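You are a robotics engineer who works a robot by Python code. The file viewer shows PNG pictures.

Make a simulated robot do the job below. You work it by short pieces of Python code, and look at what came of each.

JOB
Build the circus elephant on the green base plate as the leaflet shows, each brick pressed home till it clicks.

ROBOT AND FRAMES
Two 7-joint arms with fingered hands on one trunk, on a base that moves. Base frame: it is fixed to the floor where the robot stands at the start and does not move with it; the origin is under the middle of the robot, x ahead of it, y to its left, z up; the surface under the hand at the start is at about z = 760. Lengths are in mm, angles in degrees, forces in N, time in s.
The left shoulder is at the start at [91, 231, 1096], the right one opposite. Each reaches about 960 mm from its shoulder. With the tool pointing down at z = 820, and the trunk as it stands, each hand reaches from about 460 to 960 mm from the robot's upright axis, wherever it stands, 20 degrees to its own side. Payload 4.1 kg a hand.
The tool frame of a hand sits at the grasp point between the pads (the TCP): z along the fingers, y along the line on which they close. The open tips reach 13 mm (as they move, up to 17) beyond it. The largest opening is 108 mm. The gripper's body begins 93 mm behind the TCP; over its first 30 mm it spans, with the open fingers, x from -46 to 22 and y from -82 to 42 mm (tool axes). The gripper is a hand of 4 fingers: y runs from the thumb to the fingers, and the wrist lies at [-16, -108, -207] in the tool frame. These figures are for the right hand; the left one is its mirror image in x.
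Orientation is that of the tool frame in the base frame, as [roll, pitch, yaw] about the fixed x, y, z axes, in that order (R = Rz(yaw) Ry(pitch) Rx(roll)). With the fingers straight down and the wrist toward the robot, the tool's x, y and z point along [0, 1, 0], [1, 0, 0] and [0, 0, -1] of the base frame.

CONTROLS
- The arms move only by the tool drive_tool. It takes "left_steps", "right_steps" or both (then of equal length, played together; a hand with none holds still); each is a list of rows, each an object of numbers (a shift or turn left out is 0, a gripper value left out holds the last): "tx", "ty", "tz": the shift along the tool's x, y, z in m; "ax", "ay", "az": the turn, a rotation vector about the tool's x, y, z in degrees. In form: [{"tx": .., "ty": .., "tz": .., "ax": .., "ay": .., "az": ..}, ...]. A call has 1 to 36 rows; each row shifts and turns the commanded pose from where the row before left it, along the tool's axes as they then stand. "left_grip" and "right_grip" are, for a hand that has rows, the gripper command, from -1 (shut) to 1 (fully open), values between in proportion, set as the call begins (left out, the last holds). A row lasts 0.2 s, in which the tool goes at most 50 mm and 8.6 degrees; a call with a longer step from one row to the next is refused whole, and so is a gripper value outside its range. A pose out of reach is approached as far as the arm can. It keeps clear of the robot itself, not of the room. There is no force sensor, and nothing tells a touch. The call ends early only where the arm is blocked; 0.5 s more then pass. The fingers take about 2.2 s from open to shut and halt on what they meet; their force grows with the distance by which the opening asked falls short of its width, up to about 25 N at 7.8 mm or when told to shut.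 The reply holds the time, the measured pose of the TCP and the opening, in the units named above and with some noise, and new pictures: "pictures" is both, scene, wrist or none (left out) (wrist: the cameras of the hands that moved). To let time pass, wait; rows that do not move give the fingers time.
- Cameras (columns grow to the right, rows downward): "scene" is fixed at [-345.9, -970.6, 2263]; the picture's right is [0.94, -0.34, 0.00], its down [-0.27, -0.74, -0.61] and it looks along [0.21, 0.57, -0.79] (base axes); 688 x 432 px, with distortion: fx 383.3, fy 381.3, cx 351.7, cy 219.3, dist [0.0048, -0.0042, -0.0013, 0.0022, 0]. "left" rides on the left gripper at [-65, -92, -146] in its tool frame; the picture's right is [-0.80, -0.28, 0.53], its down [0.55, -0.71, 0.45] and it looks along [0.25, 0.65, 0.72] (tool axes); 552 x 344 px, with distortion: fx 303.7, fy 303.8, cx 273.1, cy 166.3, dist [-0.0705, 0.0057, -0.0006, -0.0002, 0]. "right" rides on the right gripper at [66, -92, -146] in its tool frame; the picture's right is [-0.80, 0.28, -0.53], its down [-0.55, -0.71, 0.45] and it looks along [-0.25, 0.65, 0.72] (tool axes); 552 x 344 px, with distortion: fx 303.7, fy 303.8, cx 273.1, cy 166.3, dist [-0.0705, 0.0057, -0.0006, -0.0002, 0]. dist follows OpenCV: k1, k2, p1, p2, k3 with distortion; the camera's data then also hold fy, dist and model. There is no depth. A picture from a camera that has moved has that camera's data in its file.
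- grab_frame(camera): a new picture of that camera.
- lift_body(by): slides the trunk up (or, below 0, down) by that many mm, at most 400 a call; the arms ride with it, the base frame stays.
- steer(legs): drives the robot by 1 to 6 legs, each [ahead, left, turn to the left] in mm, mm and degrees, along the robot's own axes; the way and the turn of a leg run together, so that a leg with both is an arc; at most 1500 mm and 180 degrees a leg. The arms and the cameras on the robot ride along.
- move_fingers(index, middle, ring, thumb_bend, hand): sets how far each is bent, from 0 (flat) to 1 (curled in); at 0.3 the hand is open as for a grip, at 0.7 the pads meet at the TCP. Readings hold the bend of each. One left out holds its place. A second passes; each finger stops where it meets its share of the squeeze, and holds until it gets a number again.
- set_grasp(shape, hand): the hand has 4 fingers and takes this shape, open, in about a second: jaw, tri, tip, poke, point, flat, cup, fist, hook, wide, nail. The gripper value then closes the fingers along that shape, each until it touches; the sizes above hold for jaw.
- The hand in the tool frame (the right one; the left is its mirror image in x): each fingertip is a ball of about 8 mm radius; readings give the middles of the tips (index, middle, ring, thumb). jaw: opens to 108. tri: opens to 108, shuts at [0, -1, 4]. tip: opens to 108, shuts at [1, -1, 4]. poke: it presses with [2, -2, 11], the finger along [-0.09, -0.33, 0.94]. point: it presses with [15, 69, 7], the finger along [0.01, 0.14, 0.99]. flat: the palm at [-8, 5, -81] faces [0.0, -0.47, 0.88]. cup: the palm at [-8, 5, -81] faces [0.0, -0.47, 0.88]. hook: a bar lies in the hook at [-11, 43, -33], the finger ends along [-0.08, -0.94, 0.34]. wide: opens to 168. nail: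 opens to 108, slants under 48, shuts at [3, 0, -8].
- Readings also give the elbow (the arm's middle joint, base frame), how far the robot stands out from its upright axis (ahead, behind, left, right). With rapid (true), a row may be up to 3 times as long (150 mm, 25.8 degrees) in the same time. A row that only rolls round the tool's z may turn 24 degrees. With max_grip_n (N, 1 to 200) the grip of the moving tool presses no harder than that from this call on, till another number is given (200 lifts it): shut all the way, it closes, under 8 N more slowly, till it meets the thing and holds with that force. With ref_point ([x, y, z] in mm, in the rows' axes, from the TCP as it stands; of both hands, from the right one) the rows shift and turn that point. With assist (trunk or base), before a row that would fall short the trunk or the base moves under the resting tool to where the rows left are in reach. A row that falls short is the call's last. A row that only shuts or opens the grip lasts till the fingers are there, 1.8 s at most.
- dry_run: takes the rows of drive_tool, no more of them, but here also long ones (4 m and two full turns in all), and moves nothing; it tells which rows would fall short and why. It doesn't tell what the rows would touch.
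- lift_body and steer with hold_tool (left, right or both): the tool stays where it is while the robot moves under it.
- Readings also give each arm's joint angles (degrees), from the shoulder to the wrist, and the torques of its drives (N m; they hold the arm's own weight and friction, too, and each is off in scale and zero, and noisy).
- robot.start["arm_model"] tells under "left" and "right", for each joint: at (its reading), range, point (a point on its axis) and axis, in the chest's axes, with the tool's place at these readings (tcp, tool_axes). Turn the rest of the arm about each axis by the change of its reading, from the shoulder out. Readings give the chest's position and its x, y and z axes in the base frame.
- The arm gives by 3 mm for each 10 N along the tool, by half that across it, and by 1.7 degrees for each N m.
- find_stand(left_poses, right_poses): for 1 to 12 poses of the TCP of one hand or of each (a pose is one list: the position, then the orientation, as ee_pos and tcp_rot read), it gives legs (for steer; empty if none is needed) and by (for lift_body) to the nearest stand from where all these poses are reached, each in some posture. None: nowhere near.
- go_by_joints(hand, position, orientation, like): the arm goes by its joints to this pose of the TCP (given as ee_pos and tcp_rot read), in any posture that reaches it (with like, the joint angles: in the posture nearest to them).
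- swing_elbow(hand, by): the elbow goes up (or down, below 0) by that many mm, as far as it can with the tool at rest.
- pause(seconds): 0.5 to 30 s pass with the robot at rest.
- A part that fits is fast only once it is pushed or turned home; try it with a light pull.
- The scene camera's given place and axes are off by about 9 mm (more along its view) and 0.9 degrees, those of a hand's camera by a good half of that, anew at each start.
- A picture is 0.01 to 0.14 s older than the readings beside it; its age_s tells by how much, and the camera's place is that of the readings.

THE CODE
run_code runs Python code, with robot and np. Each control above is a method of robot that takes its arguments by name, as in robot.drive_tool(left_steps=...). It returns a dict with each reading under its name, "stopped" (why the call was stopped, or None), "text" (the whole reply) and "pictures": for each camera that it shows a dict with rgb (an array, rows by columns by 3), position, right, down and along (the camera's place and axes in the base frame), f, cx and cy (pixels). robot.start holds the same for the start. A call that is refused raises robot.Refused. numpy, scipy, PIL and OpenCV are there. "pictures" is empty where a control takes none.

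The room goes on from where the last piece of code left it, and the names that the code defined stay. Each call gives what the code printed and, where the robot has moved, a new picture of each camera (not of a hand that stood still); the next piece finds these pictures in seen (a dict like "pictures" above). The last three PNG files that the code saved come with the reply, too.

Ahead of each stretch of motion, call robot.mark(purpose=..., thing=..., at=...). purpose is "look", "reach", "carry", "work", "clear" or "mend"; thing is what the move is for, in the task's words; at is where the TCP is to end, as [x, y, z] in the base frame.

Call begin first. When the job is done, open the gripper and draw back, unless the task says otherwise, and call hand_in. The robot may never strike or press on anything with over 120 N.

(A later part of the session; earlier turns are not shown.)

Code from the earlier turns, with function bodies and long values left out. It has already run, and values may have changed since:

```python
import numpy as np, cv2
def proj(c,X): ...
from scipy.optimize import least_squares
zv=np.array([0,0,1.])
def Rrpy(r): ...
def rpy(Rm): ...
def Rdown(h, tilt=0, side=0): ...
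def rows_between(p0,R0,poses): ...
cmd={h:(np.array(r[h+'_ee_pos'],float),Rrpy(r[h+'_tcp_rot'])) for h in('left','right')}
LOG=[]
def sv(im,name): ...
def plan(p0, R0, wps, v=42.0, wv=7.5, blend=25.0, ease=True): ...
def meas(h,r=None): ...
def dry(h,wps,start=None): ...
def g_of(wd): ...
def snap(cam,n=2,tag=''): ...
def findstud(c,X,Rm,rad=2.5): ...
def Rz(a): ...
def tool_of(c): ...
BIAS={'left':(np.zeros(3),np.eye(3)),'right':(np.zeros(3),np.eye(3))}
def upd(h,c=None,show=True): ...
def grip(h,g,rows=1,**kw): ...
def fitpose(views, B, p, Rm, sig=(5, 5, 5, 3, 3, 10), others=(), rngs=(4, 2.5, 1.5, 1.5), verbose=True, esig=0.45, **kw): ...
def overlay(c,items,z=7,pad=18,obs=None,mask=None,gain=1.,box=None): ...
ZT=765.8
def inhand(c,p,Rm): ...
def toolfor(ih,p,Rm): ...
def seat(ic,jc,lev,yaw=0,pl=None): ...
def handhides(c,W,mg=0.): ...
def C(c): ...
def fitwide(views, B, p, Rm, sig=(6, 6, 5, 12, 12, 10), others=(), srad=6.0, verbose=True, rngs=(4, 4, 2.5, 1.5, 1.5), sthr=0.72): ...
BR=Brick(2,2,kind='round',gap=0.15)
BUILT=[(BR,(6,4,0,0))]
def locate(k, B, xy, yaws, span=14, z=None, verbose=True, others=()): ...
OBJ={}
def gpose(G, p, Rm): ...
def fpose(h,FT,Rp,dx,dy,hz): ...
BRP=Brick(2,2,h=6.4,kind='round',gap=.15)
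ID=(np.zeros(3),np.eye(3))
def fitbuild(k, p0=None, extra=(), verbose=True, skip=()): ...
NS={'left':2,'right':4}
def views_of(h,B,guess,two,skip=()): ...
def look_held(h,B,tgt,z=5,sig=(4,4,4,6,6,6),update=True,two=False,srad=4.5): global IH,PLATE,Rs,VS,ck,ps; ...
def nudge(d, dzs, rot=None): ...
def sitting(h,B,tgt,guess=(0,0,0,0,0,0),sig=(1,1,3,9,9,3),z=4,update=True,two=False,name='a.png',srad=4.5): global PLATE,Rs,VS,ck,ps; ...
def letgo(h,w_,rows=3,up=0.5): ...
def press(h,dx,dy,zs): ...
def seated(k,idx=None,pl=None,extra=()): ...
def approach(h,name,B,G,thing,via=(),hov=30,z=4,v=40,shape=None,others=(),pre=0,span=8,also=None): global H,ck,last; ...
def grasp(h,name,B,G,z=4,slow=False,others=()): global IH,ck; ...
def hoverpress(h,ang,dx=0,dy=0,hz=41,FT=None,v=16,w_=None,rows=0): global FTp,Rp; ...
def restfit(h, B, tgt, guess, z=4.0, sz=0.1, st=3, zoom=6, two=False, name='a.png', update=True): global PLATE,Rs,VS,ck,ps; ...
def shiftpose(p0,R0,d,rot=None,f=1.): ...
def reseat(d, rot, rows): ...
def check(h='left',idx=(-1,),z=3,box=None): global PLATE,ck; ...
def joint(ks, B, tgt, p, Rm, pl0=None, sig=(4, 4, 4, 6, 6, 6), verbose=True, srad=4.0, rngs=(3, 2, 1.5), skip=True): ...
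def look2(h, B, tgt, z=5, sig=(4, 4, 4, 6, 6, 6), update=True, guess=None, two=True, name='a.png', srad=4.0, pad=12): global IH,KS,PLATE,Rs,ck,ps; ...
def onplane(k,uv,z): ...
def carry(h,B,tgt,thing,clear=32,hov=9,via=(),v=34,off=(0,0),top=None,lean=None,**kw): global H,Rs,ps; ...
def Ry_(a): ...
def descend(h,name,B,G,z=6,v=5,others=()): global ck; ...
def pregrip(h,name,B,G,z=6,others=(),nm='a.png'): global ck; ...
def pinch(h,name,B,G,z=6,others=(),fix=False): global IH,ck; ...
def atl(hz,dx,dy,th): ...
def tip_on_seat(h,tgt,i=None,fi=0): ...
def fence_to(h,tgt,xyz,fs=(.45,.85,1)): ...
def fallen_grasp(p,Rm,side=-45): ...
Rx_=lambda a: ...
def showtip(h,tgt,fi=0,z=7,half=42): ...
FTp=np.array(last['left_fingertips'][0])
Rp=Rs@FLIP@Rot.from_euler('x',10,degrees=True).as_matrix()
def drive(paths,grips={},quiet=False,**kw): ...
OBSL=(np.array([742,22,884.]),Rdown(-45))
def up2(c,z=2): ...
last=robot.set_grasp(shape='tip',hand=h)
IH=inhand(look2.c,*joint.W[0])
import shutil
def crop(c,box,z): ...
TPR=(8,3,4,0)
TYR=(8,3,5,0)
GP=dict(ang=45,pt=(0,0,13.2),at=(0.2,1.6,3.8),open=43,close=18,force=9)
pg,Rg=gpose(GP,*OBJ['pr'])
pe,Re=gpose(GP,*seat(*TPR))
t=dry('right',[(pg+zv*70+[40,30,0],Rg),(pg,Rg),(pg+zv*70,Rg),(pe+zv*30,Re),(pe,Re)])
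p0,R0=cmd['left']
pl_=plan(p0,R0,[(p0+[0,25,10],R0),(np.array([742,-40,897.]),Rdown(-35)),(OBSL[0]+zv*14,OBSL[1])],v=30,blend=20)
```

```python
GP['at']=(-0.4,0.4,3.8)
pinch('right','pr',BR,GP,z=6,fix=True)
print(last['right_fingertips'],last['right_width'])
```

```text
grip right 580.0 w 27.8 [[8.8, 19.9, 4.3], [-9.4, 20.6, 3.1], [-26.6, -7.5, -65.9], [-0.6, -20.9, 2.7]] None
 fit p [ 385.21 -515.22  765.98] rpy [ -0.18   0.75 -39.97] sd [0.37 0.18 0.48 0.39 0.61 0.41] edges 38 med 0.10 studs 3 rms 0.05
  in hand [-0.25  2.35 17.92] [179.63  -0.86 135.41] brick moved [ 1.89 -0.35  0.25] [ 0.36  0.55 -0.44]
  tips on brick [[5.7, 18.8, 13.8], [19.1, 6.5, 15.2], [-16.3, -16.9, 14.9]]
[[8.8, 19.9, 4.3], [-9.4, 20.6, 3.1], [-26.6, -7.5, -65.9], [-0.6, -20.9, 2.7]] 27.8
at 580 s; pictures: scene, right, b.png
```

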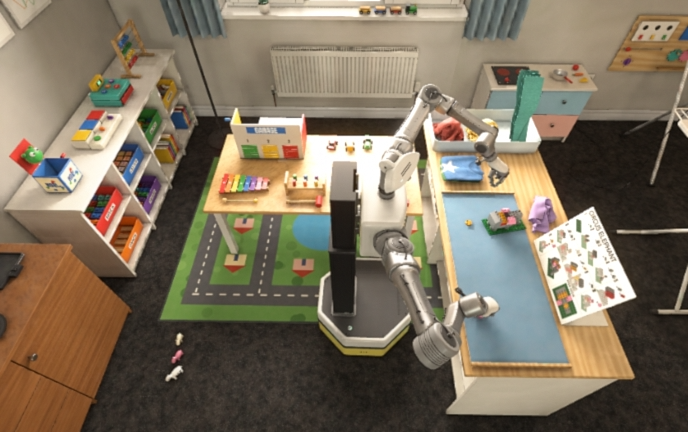

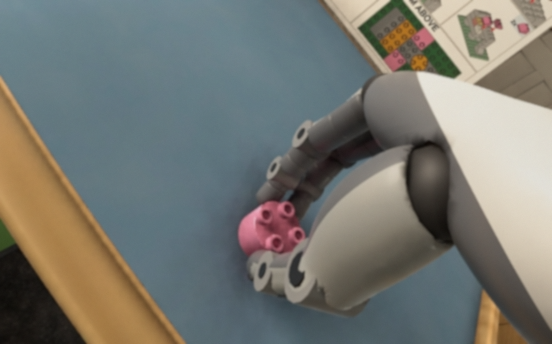

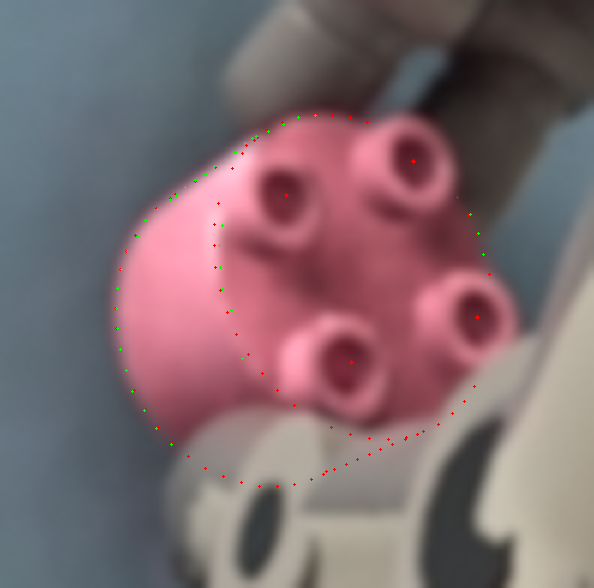

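```python
cl_=LOG[-1]
sv(crop(cl_,[345,0,480,100],8),'b.png')
ps,Rs=seat(*TPR);pt,Rt=toolfor(IH,ps+zv*9,Rs)
d=carry('right',BR,TPR,'pink round brick (hat)',clear=30,hov=9,top=16,via=[(np.array([470,-430,850.]),Rdown(12)),(np.array([690,-225,pt[2]+16]),Rdown(32))],z=6,pad=18,v=38)
print(last['right_elbow'])
```

```text
right t=581.3 pos [ 384.1 -515.5  844.6] rot [179.8, -0.2, 95.2] err [-388.02 -372.68  -33.86] aerr [0.19, 0.57, -32.22] w 27.1 q [117.0, 101.1, -147.4, 144.8, 32.9, -30.4, 65.7] stopped None
 plate[right] [ 741.78 -136.34  767.06] [-0.07 -0.11 -7.84] studs 0 rms 0.00
 plate[right] [ 710.32 -155.36  765.8 ] [  0.     0.   -13.84] studs 0 rms 0.00
 plate[left] [ 741.78 -136.58  767.01] [-0.09 -0.12 -7.85] studs 44 rms 0.12
  joint: sd [2.53 2.09 2.38 0.52 0.71 0.55] studs [3, 0] edges [40, 0] rms 0.11
  off seat [-280.89 -414.8   -21.37] turn [  0.01   0.44 -29.69]
  in hand [-0.28  2.5  17.81] [179.65  -0.38 135.44]
  tips on seat [[-266.6, -401.4, -7.8], [-260.7, -419.2, -7.2], [-303.4, -421.5, -6.3]] w 27.1 give [-387.37 -372.79  -31.75]
Traceback (most recent call last):
  File "code150", line 10, in carry
    return look2(h,B,tgt,**kw)
  File "code140", line 46, in look2
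    if name: sv(hcat([overlay(k,[(B,*W),(B,*seat(*tgt,pl=P))],z=z,obs=o,gain=1.15,pad=pad) for k,W,P,o in zip(joint.ks,joint.W,joint.P,joint.obs)]),name)
                      ~~~~~~~^^^^^^^^^^^^^^^^^^^^^^^^^^^^^^^^^^^^^^^^^^^^^^^^^^^^^^^^^^^^^
  File "code22", line 102, in overlay
    im=np.clip(big(c,box,z,None,gain),0,255).astype(np.uint8).copy()
               ~~~^^^^^^^^^^^^^^^^^^^
  File "code20", line 16, in big
    im=cv2.resize(im,None,fx=z,fy=z,interpolation=cv2.INTER_CUBIC)*gain
       ~~~~~~~~~~^^^^^^^^^^^^^^^^^^^^^^^^^^^^^^^^^^^^^^^^^^^^^^^^^
cv2.error: OpenCV(4.12.0) /io/opencv/modules/imgproc/src/resize.cpp:4208: error: (-215:Assertion failed) !ssize.empty() in function 'resize'
at 581 s; pictures: scene, right, b.png
```

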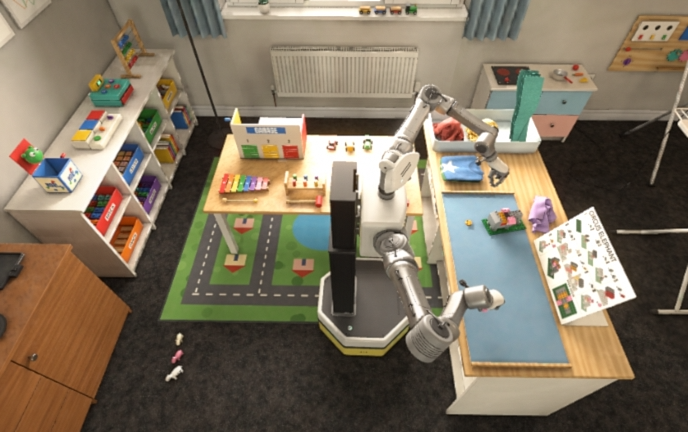

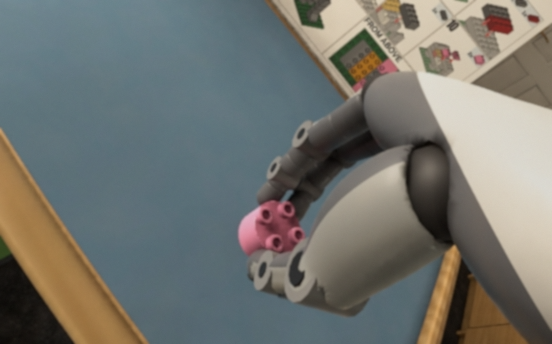

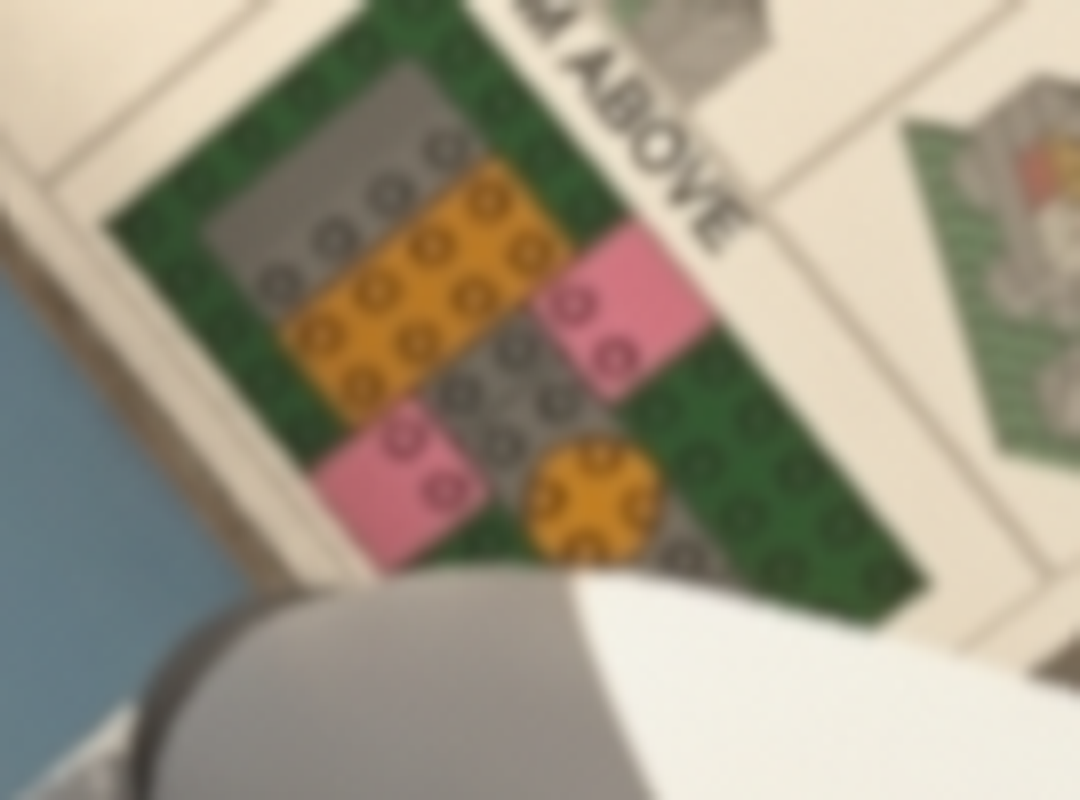

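```python
print(last['text'][:600]);print(last['right_elbow'])
cmd['right']=meas('right',last);BIAS['right']=(np.array([0.,0.3,-1.2]),np.eye(3))
PLATE=(np.array([741.78,-136.5,767.0]),Rrpy([-0.07,-0.11,-7.85]))
check('left',idx=(-1,))
ps,Rs=seat(*TPR);pt,Rt=toolfor(IH,ps+zv*9,Rs)
WP=[(np.array([470,-440,850.]),Rdown(12)),(np.array([690,-225,pt[2]+16]),Rdown(32)),(pt+zv*16,Rt),(pt,Rt)]
pl=plan(*cmd['right'],WP,v=38);print(robot.dry_run(right_steps=rows_between(*cmd['right'],pl))['text'])
```

```text
t: 581.3
left_ee_pos: [743.3, 22.1, 892.5]
left_tcp_rot: [179.6, 0.1, 45.0]
left_width: 0.1
left_shape: tip
left_bend: [0.71, 1.0, 1.0, 0.7]
left_fingertips: [[-3.5, 4.2, 4.6], [8.6, -1.8, -63.3], [28.8, -5.2, -70.9], [-1.6, -6.7, 3.0]]
left_joint angles: [92.8, 86.3, -101.0, 102.9, -81.9, 34.9, -170.0]
left_joint torques: [10.89, 1.51, 10.2, -1.98, 0.86, -1.59, -0.31]
left_elbow: [505.3, 391.1, 1194.6]
right_ee_pos: [384.1, -515.5, 844.6]
right_tcp_rot: [179.8, -0.2, 95.2]
right_width: 27.1
right_shape: tri
right_bend: [0.61, 0.61, 1.0, 0.6]
right_fingertips: [[8.8, 19.9, 4.3], [-9.9, 20.8, 3
[0.8, -656.1, 1214.3]
 plate[left] [ 741.78 -136.58  767.01] [-0.09 -0.12 -7.85] studs 44 rms 0.12
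   brick (6, 1, 3, -90) dz 0.60 +- 0.09 tilt [ 0.64 -2.28] studs 2 edges 64
  plate from start [15.58 -7.38  1.21] 17.2
every row is in reach
right fingertips at the last pose, as now bent (base frame): [[781.0, -123.0, 870.0], [793.0, -136.0, 870.0], [784.0, -166.0, 945.0], [754.0, -156.0, 871.0]]
at 581 s; pictures: scene, a.png
```

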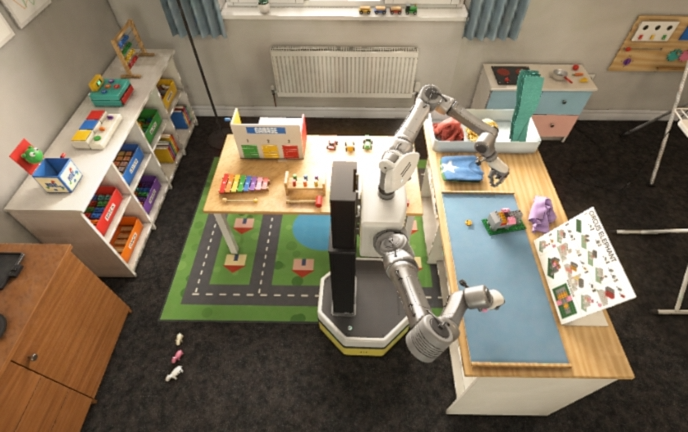

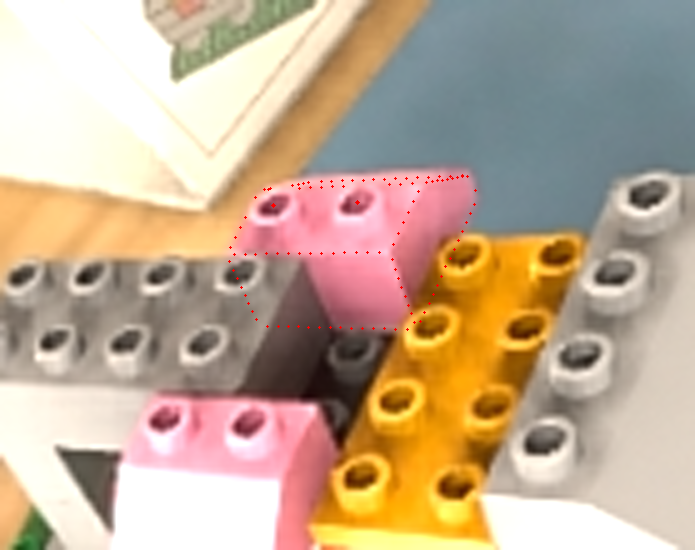

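```python
H='right';robot.mark(purpose='carry',thing='pink round brick (hat)',at=toolfor(IH,ps,Rs)[0].tolist())
b,Bb=BIAS['right']
pa=plan(*cmd['right'],[(p-b,Bb.T@Rm) for p,Rm in WP[:3]+[(pt+zv*8,Rt)]],v=38,blend=14)+[(pt+zv*3-b,Rt),(pt-b,Rt)]
r=drive({'right':pa})
if np.linalg.norm(np.array(r['right_ee_pos'])-pt)<6: d=look2('right',BR,TPR,z=6,pad=18)
print(last['right_elbow'])
```

```text
right t=585.4 pos [ 770.  -142.5  876.1] rot [179.6, 0.0, 127.8] err [-1.01 -0.04 -2.16] aerr [0.06, 0.22, 0.21] w 27.0 q [109.8, 21.0, -107.7, 81.5, 101.6, -26.0, 24.3] stopped None
 plate[right] [ 742.14 -134.24  767.02] [-0.11  0.16 -7.16] studs 23 rms 0.21
 plate[left] [ 741.92 -136.26  766.97] [-0.11 -0.14 -7.82] studs 40 rms 0.13
  joint: sd [0.11 0.09 0.11 0.34 0.32 0.3 ] studs [3, 4] edges [40, 42] rms 0.18
  off seat [-0.64 -0.71  9.25] turn [ 0.19  0.7  -0.61]
  in hand [-0.18  1.9  16.99] [179.7   -1.23 135.53]
  tips on seat [[5.7, 18.2, 22.2], [19.5, 5.6, 22.8], [-16.6, -17.2, 23.3]] w 27.0 give [ 0.73  2.33 -0.73]
[427.0, -384.9, 1211.2]
at 585 s; pictures: scene, right, a.png
```

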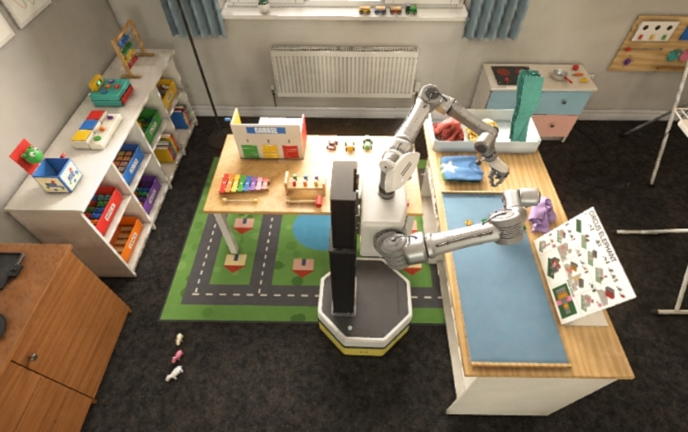

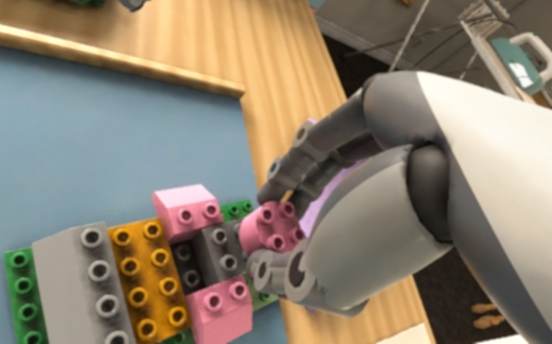

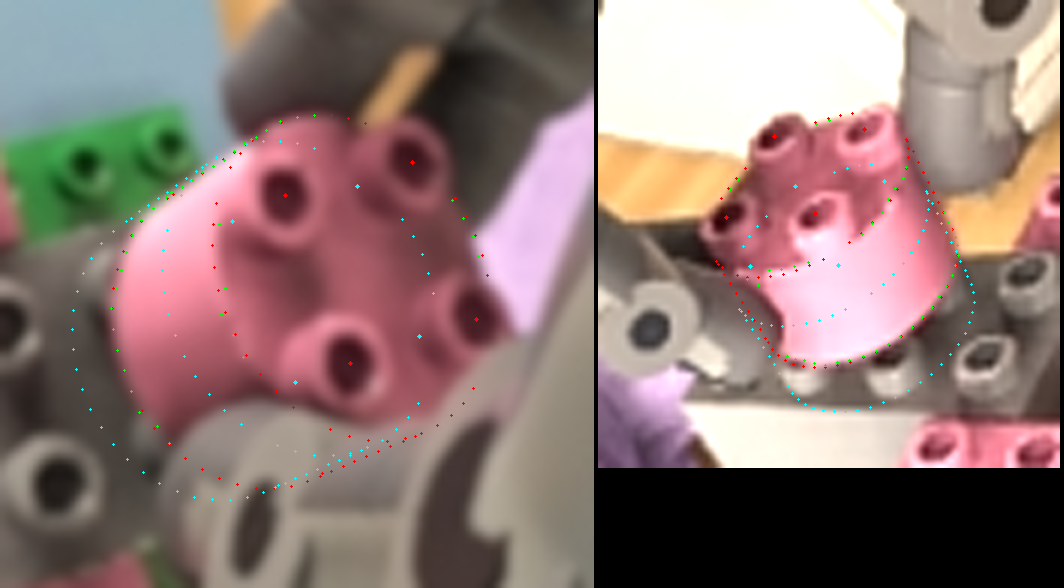

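```python
reseat(d[0],(0.1,0.5,-0.5),[(1,-1.8),(1,-3.3),(1,-4.2)])
d=look2('right',BR,TPR,z=6,pad=18)
```

```text
right t=586.5 pos [ 771.4 -141.8  872. ] rot [179.2, 0.2, 128.2] err [-0.19 -0.   -2.04] aerr [0.3, 0.26, 0.11] w 27.6 q [109.5, 20.8, -108.1, 81.5, 100.7, -25.2, 24.5] stopped None
 plate[right] [ 741.77 -133.57  767.08] [-0.03  0.27 -7.16] studs 23 rms 0.22
 plate[left] [ 741.8  -136.42  767.03] [-0.12 -0.13 -7.82] studs 38 rms 0.12
  joint: sd [0.12 0.09 0.11 0.36 0.34 0.29] studs [3, 4] edges [40, 42] rms 0.18
  off seat [0.07 0.12 5.03] turn [-0.39 -0.47 -0.1 ]
  in hand [-0.3   1.7  16.63] [179.17  -0.53 135.52]
  tips on seat [[6.1, 19.4, 17.6], [20.1, 6.9, 18.4], [-15.8, -16.3, 18.6]] w 27.6 give [-0.02  0.81 -0.45]
at 586 s; pictures: scene, right, a.png
```

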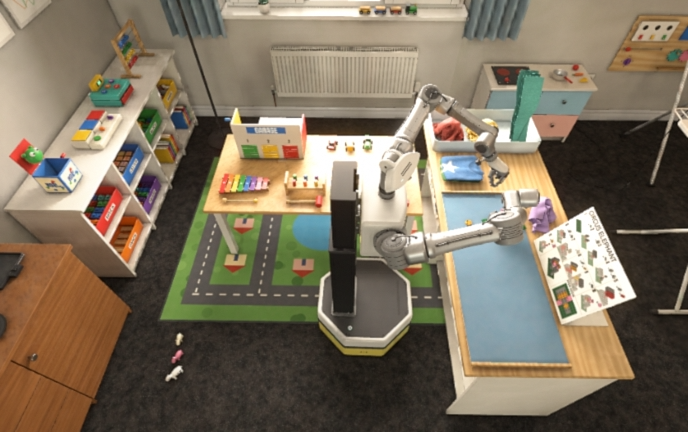

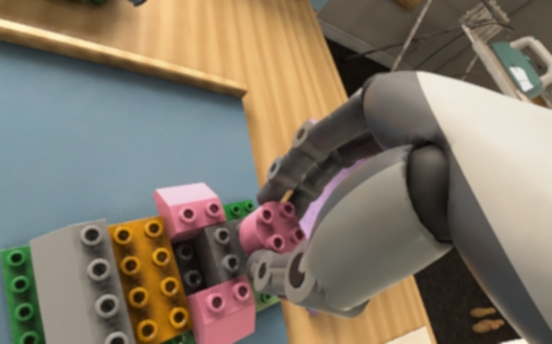

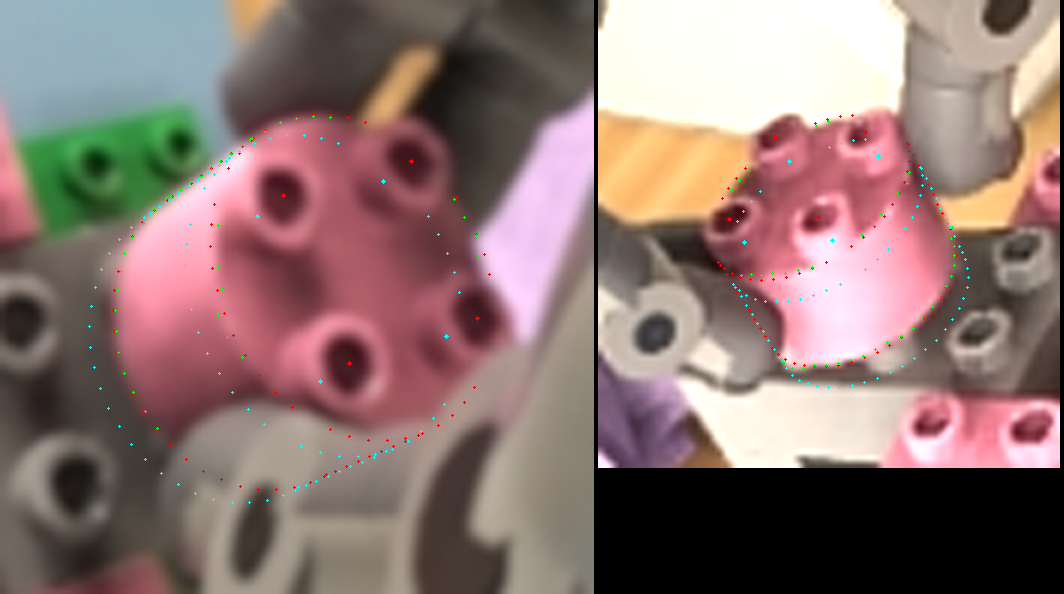

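```python
reseat(d[0],None,[(1,-1.3),(1,-2.6),(1,-4),(1,-5.5)])
d=look2('right',BR,TPR,z=6,pad=18,update=False,guess=(0,0,2.8,0,0,0))
```

```text
right t=587.8 pos [ 771.4 -141.9  869. ] rot [179.3, 0.4, 128.0] err [-0.11  0.    0.46] aerr [0.08, 0.22, -0.09] w 27.9 q [109.9, 20.4, -109.2, 81.3, 101.5, -24.3, 24.3] stopped None
 plate[right] [ 741.66 -136.18  767.33] [-0.31  0.38 -7.14] studs 23 rms 0.23
 plate[left] [ 741.93 -136.31  767.08] [-0.16 -0.13 -7.79] studs 38 rms 0.14
  joint: sd [0.13 0.1  0.12 0.37 0.39 0.29] studs [3, 3] edges [34, 41] rms 0.11
  off seat [-0.06 -0.02  3.1 ] turn [ 0.19 -0.52  0.13]
  tips on seat [[5.4, 20.2, 15.8], [19.8, 7.2, 16.0], [-16.0, -17.5, 16.4]] w 27.9 give [ 0.32 -2.46  2.99]
at 588 s; pictures: scene, a.png
```

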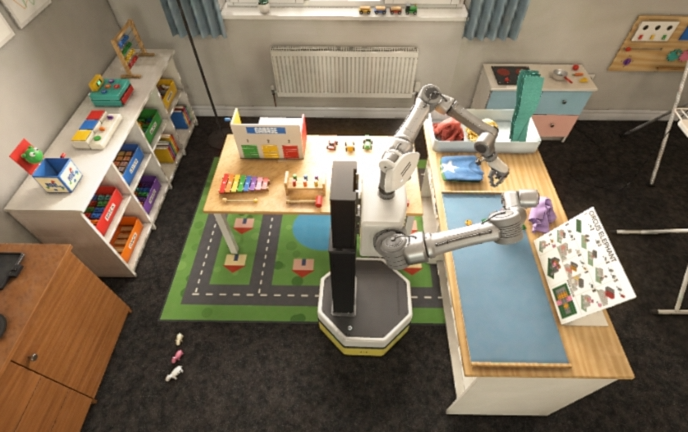

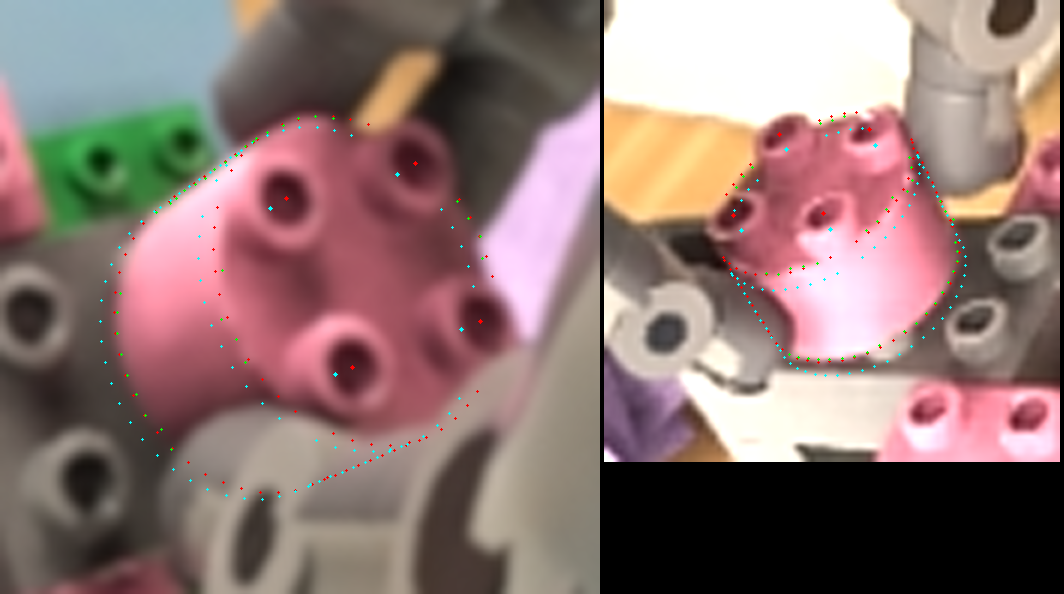

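```python
PLATE=joint.P[0];ps,Rs=seat(*TPR)
letgo('right',40,rows=3,up=3.2)
c=snap('right',2,tag='free');upd('right',c)
robot.mark(purpose='work',thing='pink round brick (hat): press home',at=(ps+zv*35).tolist())
hoverpress('right',45,dx=-2,dy=-2,hz=40,FT=(0,-0.5,3.6),w_=1,rows=9,v=10)
d=look2('right',BR,TPR,z=6,pad=18,guess=(0,0,3.1,0,0,0))
print(last['right_fingertips'])
```

```text
true right [ 772.09 -140.21  869.94] [179.53   0.49 128.21] bias [ 0.58  1.69 -1.8 ] [-0.12  0.35  0.12]
right t=591.5 pos [ 770.2 -142.3  893.9] rot [-179.6, -0.1, 127.9] err [-1.71  0.4  -1.89] aerr [-0.03, 0.32, 0.15] w 7.8 q [110.3, 21.5, -105.2, 80.2, 104.7, -29.6, 20.9] stopped None
 plate[right] [ 742.86 -135.77  766.91] [-0.04  0.23 -7.12] studs 26 rms 0.19
 plate[left] [ 741.75 -136.43  767.11] [-0.13 -0.13 -7.83] studs 39 rms 0.13
  joint: sd [0.13 0.11 0.16 0.43 0.46 0.68] studs [1, 1] edges [34, 57] rms 0.12
  off seat [-0.01 -0.02  3.24] turn [ 0.21 -0.76 -0.45]
  tips on seat [[-0.2, 11.7, 37.9], [9.5, -3.4, 39.1], [-12.9, -12.6, 39.9]] w 7.8 give [ 0.7  -0.54 -0.71]
[[8.6, 10.8, 5.4], [-8.9, 6.9, 4.2], [-27.5, -7.6, -60.5], [0.5, -15.4, 3.4]]
at 592 s; pictures: scene, right, a.png
```

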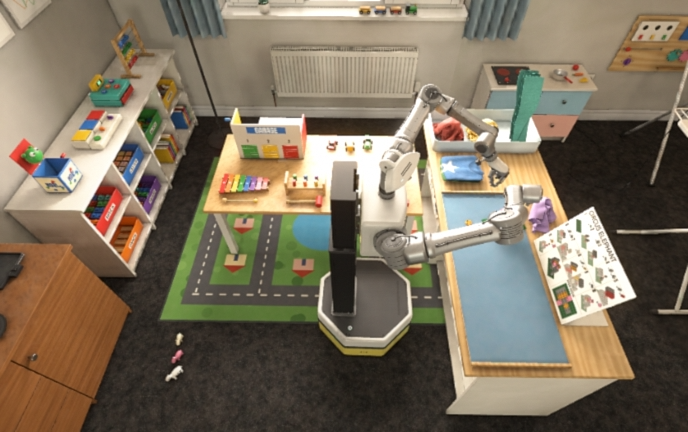

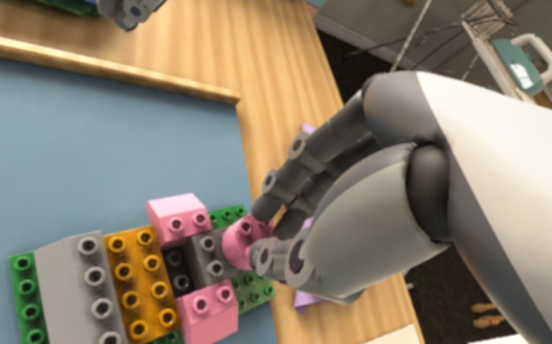

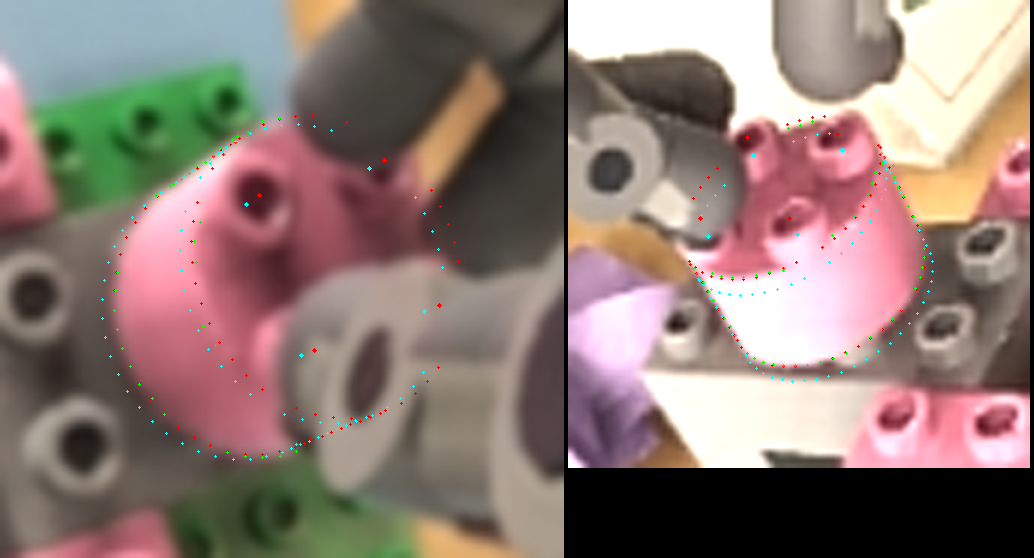

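```python
drive({'right':[fpose('right',FTp,Rp,-1.2,-1.4,z) for z in(39.5,38.5,37,35,32.5,29.5,26,22.5,20,20)]},{'right':g_of(1)},max_grip_n=12)
d=look2('right',BR,TPR,z=6,pad=18,guess=(0,0,0.3,0,0,0),update=False,sig=(1,1,3,4,4,2))
print(last['right_fingertips'])
```

```text
right t=594.0 pos [ 772.7 -140.9  884.7] rot [-179.8, 0.0, 127.8] err [-0.11  0.9   8.62] aerr [0.22, 0.01, 0.2] w 0.1 q [109.7, 20.5, -106.2, 79.4, 104.4, -28.3, 20.9] stopped None
 plate[right] [ 741.78 -134.76  766.25] [ 0.04  0.23 -7.17] studs 27 rms 0.21
 plate[left] [ 741.78 -136.4   767.15] [-0.14 -0.14 -7.81] studs 40 rms 0.13
  joint: sd [0.17 0.11 0.26 0.51 0.67 1.02] studs [1, 0] edges [47, 48] rms 0.25
  off seat [ 0.12 -0.35  0.51] turn [ 0.06 -0.96 -1.64]
  tips on seat [[-4.2, 8.1, 30.7], [6.2, -8.6, 32.7], [-4.5, -2.6, 31.4]] w 0.1 give [-0.28  1.26 10.02]
[[9.0, 3.2, 3.6], [-10.2, -1.3, 1.6], [-27.3, -4.6, -71.1], [1.7, -4.6, 2.9]]
at 594 s; pictures: scene, right, a.png
```

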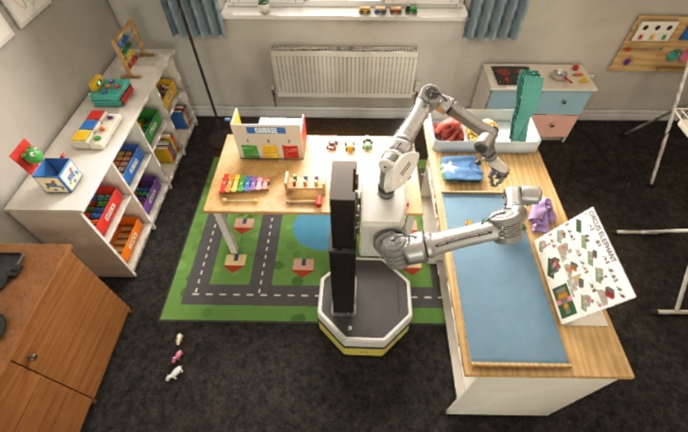

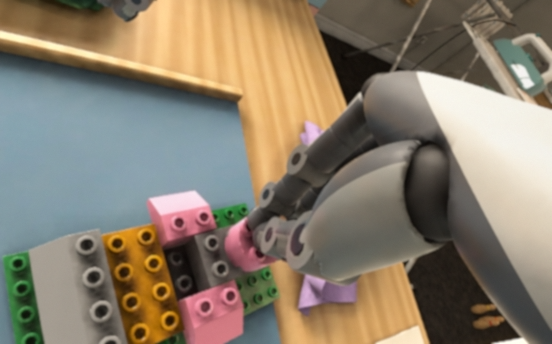

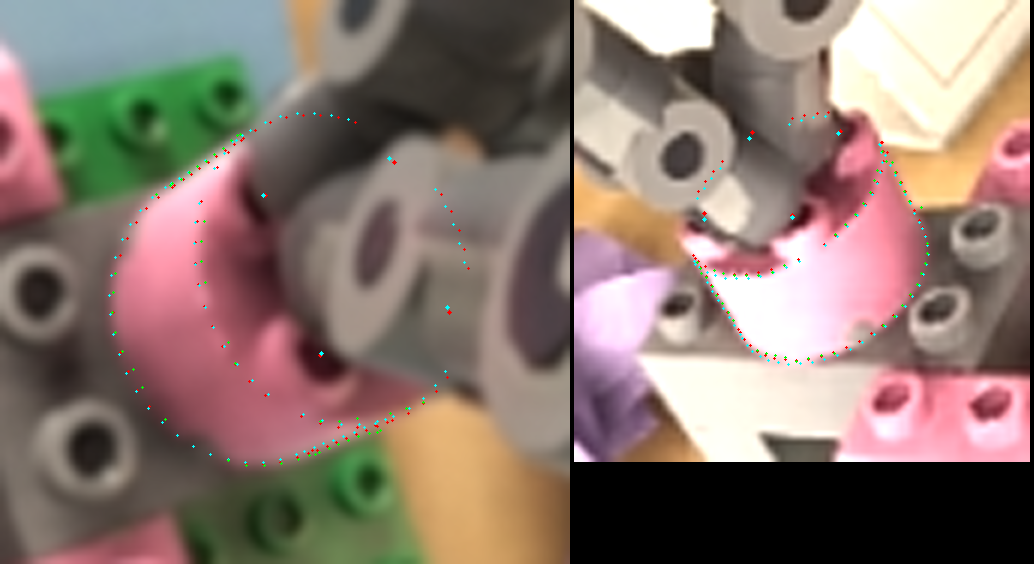

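```python
drive({'right':[fpose('right',FTp,Rp,x,x-0.2,z) for x,z in[(-0.6,18),(0,17),(0,17),(-0.3,21),(-0.8,26),(-1.2,30),(-1.2,35),(-1.2,45),(-1.2,56)]]})
BUILT.append((BR,TPR))
check('right',idx=(-1,-2,-3),z=3);shutil.copy('a.png','b.png')
check('left',idx=(-1,),z=4)
```

```text
right t=597.1 pos [ 772.  -141.8  908.4] rot [-179.1, 0.0, 127.8] err [-0.95  0.   -3.68] aerr [-0.21, 0.57, 0.2] w 0.1 q [110.7, 21.6, -103.4, 79.4, 105.7, -32.0, 19.6] stopped None
 plate[right] [ 741.3  -134.85  767.36] [ 0.04  0.32 -7.18] studs 31 rms 0.17
   brick (6, 5, 3, 90) dz 0.75 +- 0.20 tilt [-0.99  0.46] studs 2 edges 94
   brick (6, 1, 3, -90) dz 0.96 +- 0.24 tilt [ 1.35 -0.05] studs 2 edges 89
   brick (8, 3, 4, 0) dz 0.16 +- 0.26 tilt [ 0.22 -0.24] studs 3 edges 56
  plate from start [15.1  -5.65  1.56] 16.1
 plate[left] [ 741.81 -136.36  767.07] [-0.12 -0.15 -7.83] studs 44 rms 0.12
   brick (8, 3, 4, 0) dz -0.00 +- 0.09 tilt [0.46 0.35] studs 4 edges 58
  plate from start [15.61 -7.16  1.27] 17.2
at 597 s; pictures: scene, right, b.png, a.png
```

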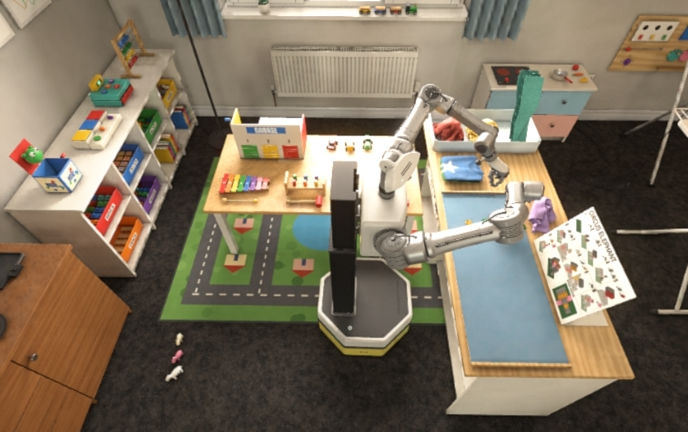

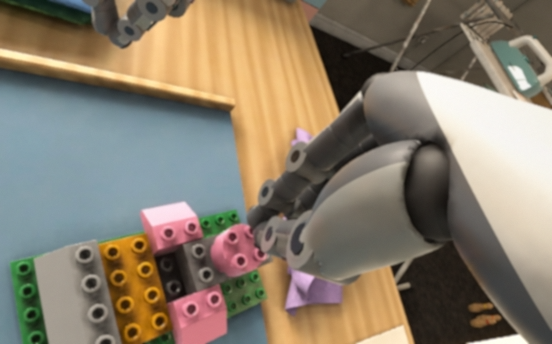

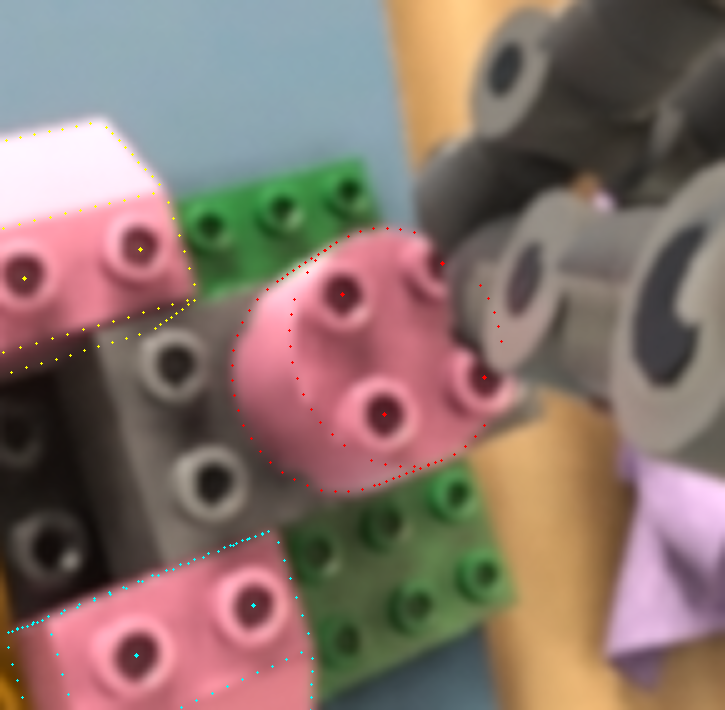

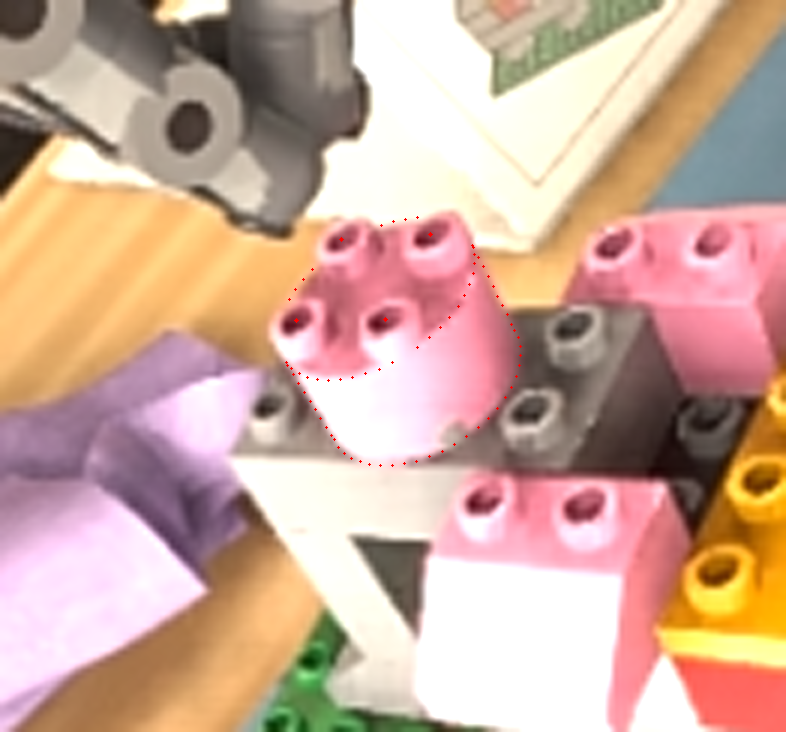

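```python
def studtri(idxs,which,nb=None):
    views=[]
    for i in idxs:
        k=C(LOG[i]);keep=list(BUILT)
        if nb is not None and i in nb: BUILT[:]=keep[:nb[i]]
        try: pl=fitbuild(k,verbose=False);pl=fitbuild(k,pl,verbose=False);n_=len(BUILT)
        finally: BUILT[:]=keep
        if fitbuild.n>=12: views.append((k,pl,n_,i))
    print('views',[(v[0]['name'],v[3]) for v in views])
    for bi in which:
        B,t=BUILT[bi];a,b=seat(*t,pl=ID);out=[]
        for st in B.studs:
            X0=a+b@st;ob=[]
            for k,pl,n_,i in views:
                if bi%len(BUILT)>=n_: continue
                Xw=pl[0]+pl[1]@X0;u,q=findstud(k,Xw,pl[1],1.6)
                if q>.78 and not handhides(k,Xw[None],2)[0]: ob.append((k,pl,u))
            if len(ob)>=2 and len({o[0]['name'] for o in ob})>=1:
                f=lambda x:np.r_[np.concatenate([(proj(k,pl[0]+pl[1]@(X0+x))[0]-u)/.15 for k,pl,u in ob]),x/[.3,.3,3]]
                s=least_squares(f,np.zeros(3),loss='soft_l1');sd=np.sqrt(np.diag(np.linalg.inv(s.jac.T@s.jac)))
                out.append((s.x.round(2).tolist(),len(ob),round(sd[2],2)))
        if out: print(t,'mean dz %.2f'%np.mean([o[0][2] for o in out]),out)
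nB=len(BUILT)
studtri([349,350,353,358,359,363,366,370,371],[-1,-2,-3,-4,-5,-6],nb={i:nB-1 for i in(349,350,353,358,359,363,366)})
```

```text
views [('left', 349), ('right', 350), ('left', 353), ('left', 358), ('right', 359), ('right', 363), ('right', 366), ('right', 370), ('left', 371)]
(8, 3, 4, 0) mean dz -0.01 [([-0.08, -0.02, 0.15], 2, np.float64(0.18)), ([0.17, 0.01, -0.17], 2, np.float64(0.18))]
(6, 1, 3, -90) mean dz -0.15 [([0.11, 0.02, -0.17], 9, np.float64(0.09)), ([0.14, -0.02, -0.13], 8, np.float64(0.1))]
(6, 5, 3, 90) mean dz 0.12 [([0.07, 0.35, 0.09], 8, np.float64(0.13)), ([-0.02, 0.39, 0.16], 9, np.float64(0.1))]
(8, 3, 3, 0) mean dz 0.03 [([-0.0, -0.1, -0.02], 7, np.float64(0.12)), ([-0.03, -0.12, 0.1], 7, np.float64(0.11)), ([-0.05, -0.04, 0.13], 2, np.float64(0.28)), ([-0.07, -0.07, -0.02], 2, np.float64(0.29)), ([-0.08, -0.08, 0.04], 2, np.float64(0.27)), ([-0.02, -0.02, 0.06], 2, np.float64(0.27)), ([0.3, -0.09, -0.17], 3, np.float64(0.12)), ([0.0, 0.0, 0.09], 3, np.float64(0.25))]
(4, 3, 3, -90) mean dz -0.04 [([0.02, -0.07, -0.01], 9, np.float64(0.09)), ([0.12, -0.12, 0.06], 9, np.float64(0.09)), ([-0.03, -0.02, -0.14], 9, np.float64(0.09)), ([0.02, -0.08, 0.03], 9, np.float64(0.1)), ([-0.1, -0.05, 0.01], 9, np.float64(0.09)), ([-0.01, -0.02, -0.05], 9, np.float64(0.09)), ([-0.09, -0.04, -0.05], 9, np.float64(0.09)), ([0.07, 0.02, -0.15], 9, np.float64(0.09))]
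(2, 3, 3, 180) mean dz 0.08 [([0.03, 0.03, 0.16], 8, np.float64(0.07)), ([0.03, 0.08, 0.06], 9, np.float64(0.08)), ([0.01, 0.1, 0.04], 9, np.float64(0.08)), ([-0.01, 0.15, 0.06], 5, np.float64(0.08))]
at 597 s; pictures: none, as the robot has not moved
```

```python
for ang,ang2 in((90,90),(0,0)):
    GQ=dict(ang=ang,pt=(0,0,0),at=(-0.15,-1.25,0),open=42,close=0,force=5)
    pg,Rg=gpose(GQ,*OBJ['yr']);pe,Re=gpose(GQ,*seat(*TYR));print(pg,rpy(Rg),pe,rpy(Re))
    t=dry('right',[(np.array([660,-100,900.]),Rg),(pg+zv*40,Rg),(pg,Rg),(pg+zv*40,Rg),(np.array([680,-100,900.]),Rg),(pe+zv*30,Re),(pe+zv*3,Re)])
```

```text
[584.05 -71.77 765.52] [179.97  -0.01 149.97] [ 773.29 -139.22  869.56] [-179.88    0.15  172.17]
7 every row is in reach
[584.71 -73.42 765.52] [-179.99   -0.03   59.97] [ 774.53 -140.5   869.56] [179.85   0.12  82.17]
9 every row is in reach
at 597 s; pictures: scene
```

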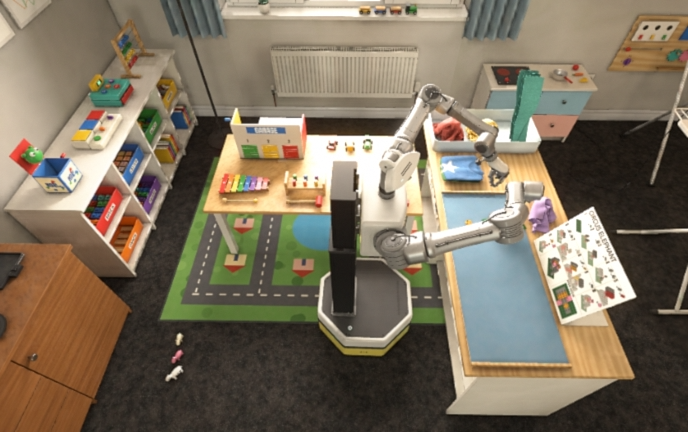

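```python
h='right';GQ=dict(ang=90,pt=(0,0,0),at=(-0.15,-1.0,0),open=42,close=0,force=5)
upd('right',LOG[370],False);BIAS['right']=(np.array([-0.5,0,-2.]),np.eye(3))
pg,Rg=gpose(GQ,*OBJ['yr'])
e=approach('right','yr',BRP,GQ,'yellow round plate (hat top)',via=[(np.array([660,-100,892.]),Rdown(52)),(pg+zv*62+[10,-4,0],Rg)],hov=36,span=8,z=6,shape='nail',v=34)
r=grip(h,g_of(42),max_grip_n=5)
c=snap(h,NS[h],tag='nail');upd(h,c);k=C(c)
OBJ['yr']=locate(k,BRP,OBJ['yr'][0],rpy(OBJ['yr'][1])[2]+np.arange(-6,6.1,2),span=6)
print(last['right_elbow'])
sv(overlay(k,[(BRP,*OBJ['yr'])],z=6,obs=fitpose.obs[0],pad=40),'a.png')
```

```text
right t=599.5 pos [583.2 -72.9 801.7] rot [-179.9, -0.4, 150.1] err [-1.22 -0.92 -1.82] aerr [0.08, 0.4, 0.13] w 0.1 q [102.9, 26.8, -108.6, 113.1, 57.1, -22.4, 50.2] stopped None
 coarse 0.62 584.0533318038581 -71.42340044213756 -30.032254816342228
 fit p [583.61 -71.77 766.09] rpy [  0.02   0.03 -29.57] sd [0.27 0.13 0.47 0.19 0.19 0.31] edges 47 med 0.24 studs 4 rms 0.06
  moved from guess [0.06 1.15 0.57] 0.5
 grip right 604.1 w 42.8 [[1.4, 26.8, -7.8], [-10.3, -4.3, -52.1], [-26.5, -7.4, -59.5], [0.5, -31.5, -8.5]] None
 true right [585.   -71.65 801.53] [179.97  -0.29 150.17] bias [ 0.57  0.34 -1.99] [0.14 0.24 0.2 ]
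 coarse 0.64 583.611196385556 -71.76969359327357 -29.569492138068725
 fit p [583.54 -71.82 766.25] rpy [  0.    -0.   -29.66] sd [0.28 0.14 0.48 0.19 0.19 0.31] edges 39 med 0.29 studs 4 rms 0.07
[416.4, -439.2, 1175.1]
at 604 s; pictures: scene, right, a.png
```

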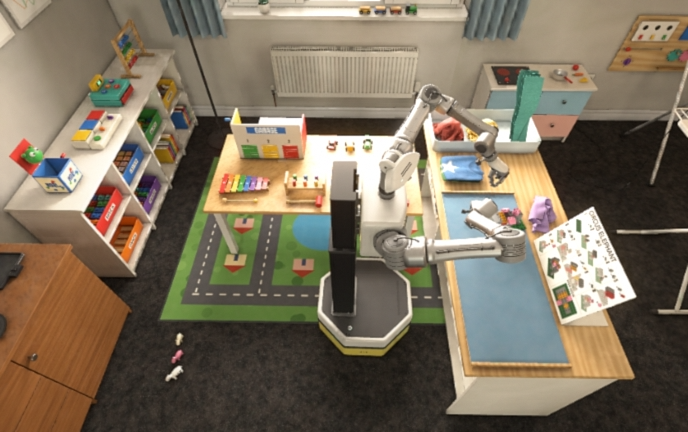

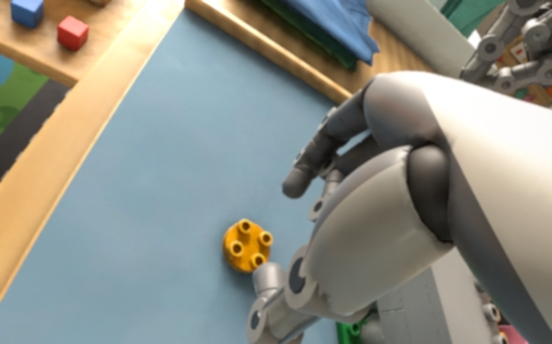

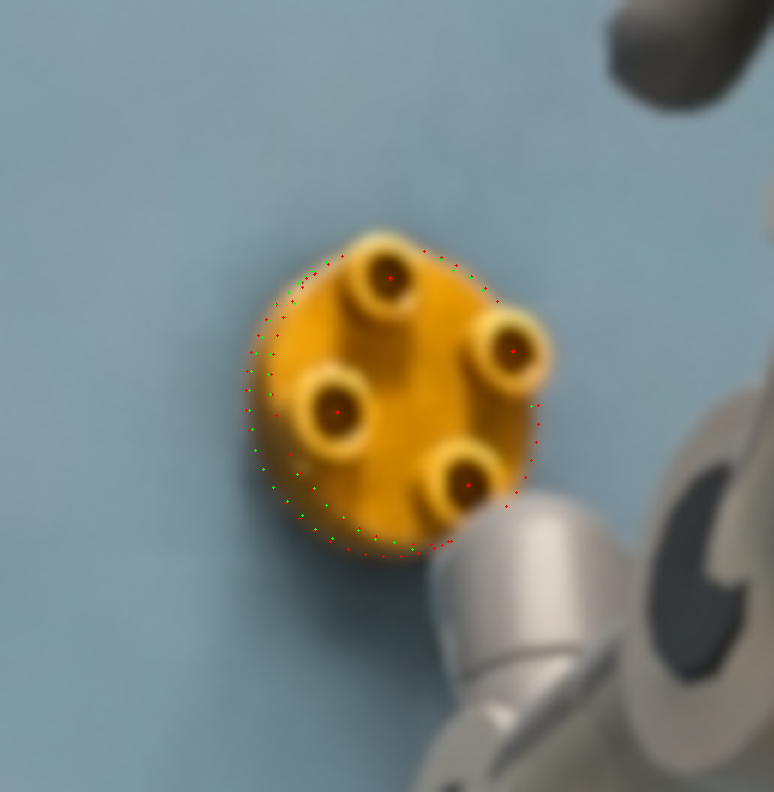

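```python
GQ['at']=(0.6,-0.3,0)
OBJ['yr']=(np.r_[OBJ['yr'][0][:2],ZT],Rz(-29.7))
pg,Rg=gpose(GQ,*OBJ['yr']);b,Bb=BIAS[h]
drive({h:[(pg+zv*z-b,Bb.T@Rg) for z in(28,19,12,7.5,5.5)]})
c=snap(h,NS[h],tag='nail low');upd(h,c);k=C(c);pt,Rt=tool_of(c)
p,Rm=fitwide([(k,None)],BRP,*OBJ['yr'],sig=(3,3,.5,.25,.25,3),srad=4);OBJ['yr']=(p,Rm);ih=inhand(c,p,Rm);print('in hand',ih[0],rpy(ih[1]),last['right_fingertips'])
sv(overlay(k,[(BRP,p,Rm)],z=6,obs=fitpose.obs[0],pad=30),'a.png')
```

```text
right t=605.6 pos [582.7 -72.7 772.2] rot [-179.9, -0.4, 150.1] err [-0.94 -0.51 -1.09] aerr [0.25, 0.63, -0.0] w 42.8 q [98.2, 25.7, -108.3, 111.5, 53.0, -23.9, 50.6] stopped None
 true right [581.89 -71.07 772.79] [179.92  -0.31 150.19] bias [-1.75  1.12 -0.51] [0.37 0.46 0.09]
 fit p [582.37 -71.34 766.22] rpy [  0.11  -0.08 -29.65] sd [0.29 0.16 0.42 0.24 0.23 0.34] edges 32 med 0.20 studs 3 rms 0.19
in hand [-0.59 -0.01  6.57] [-179.98    0.39  179.83] [[0.1, 28.4, -8.3], [-10.0, -4.3, -51.5], [-26.7, -7.1, -59.8], [-0.4, -28.3, -8.9]]
at 606 s; pictures: scene, right, a.png
```

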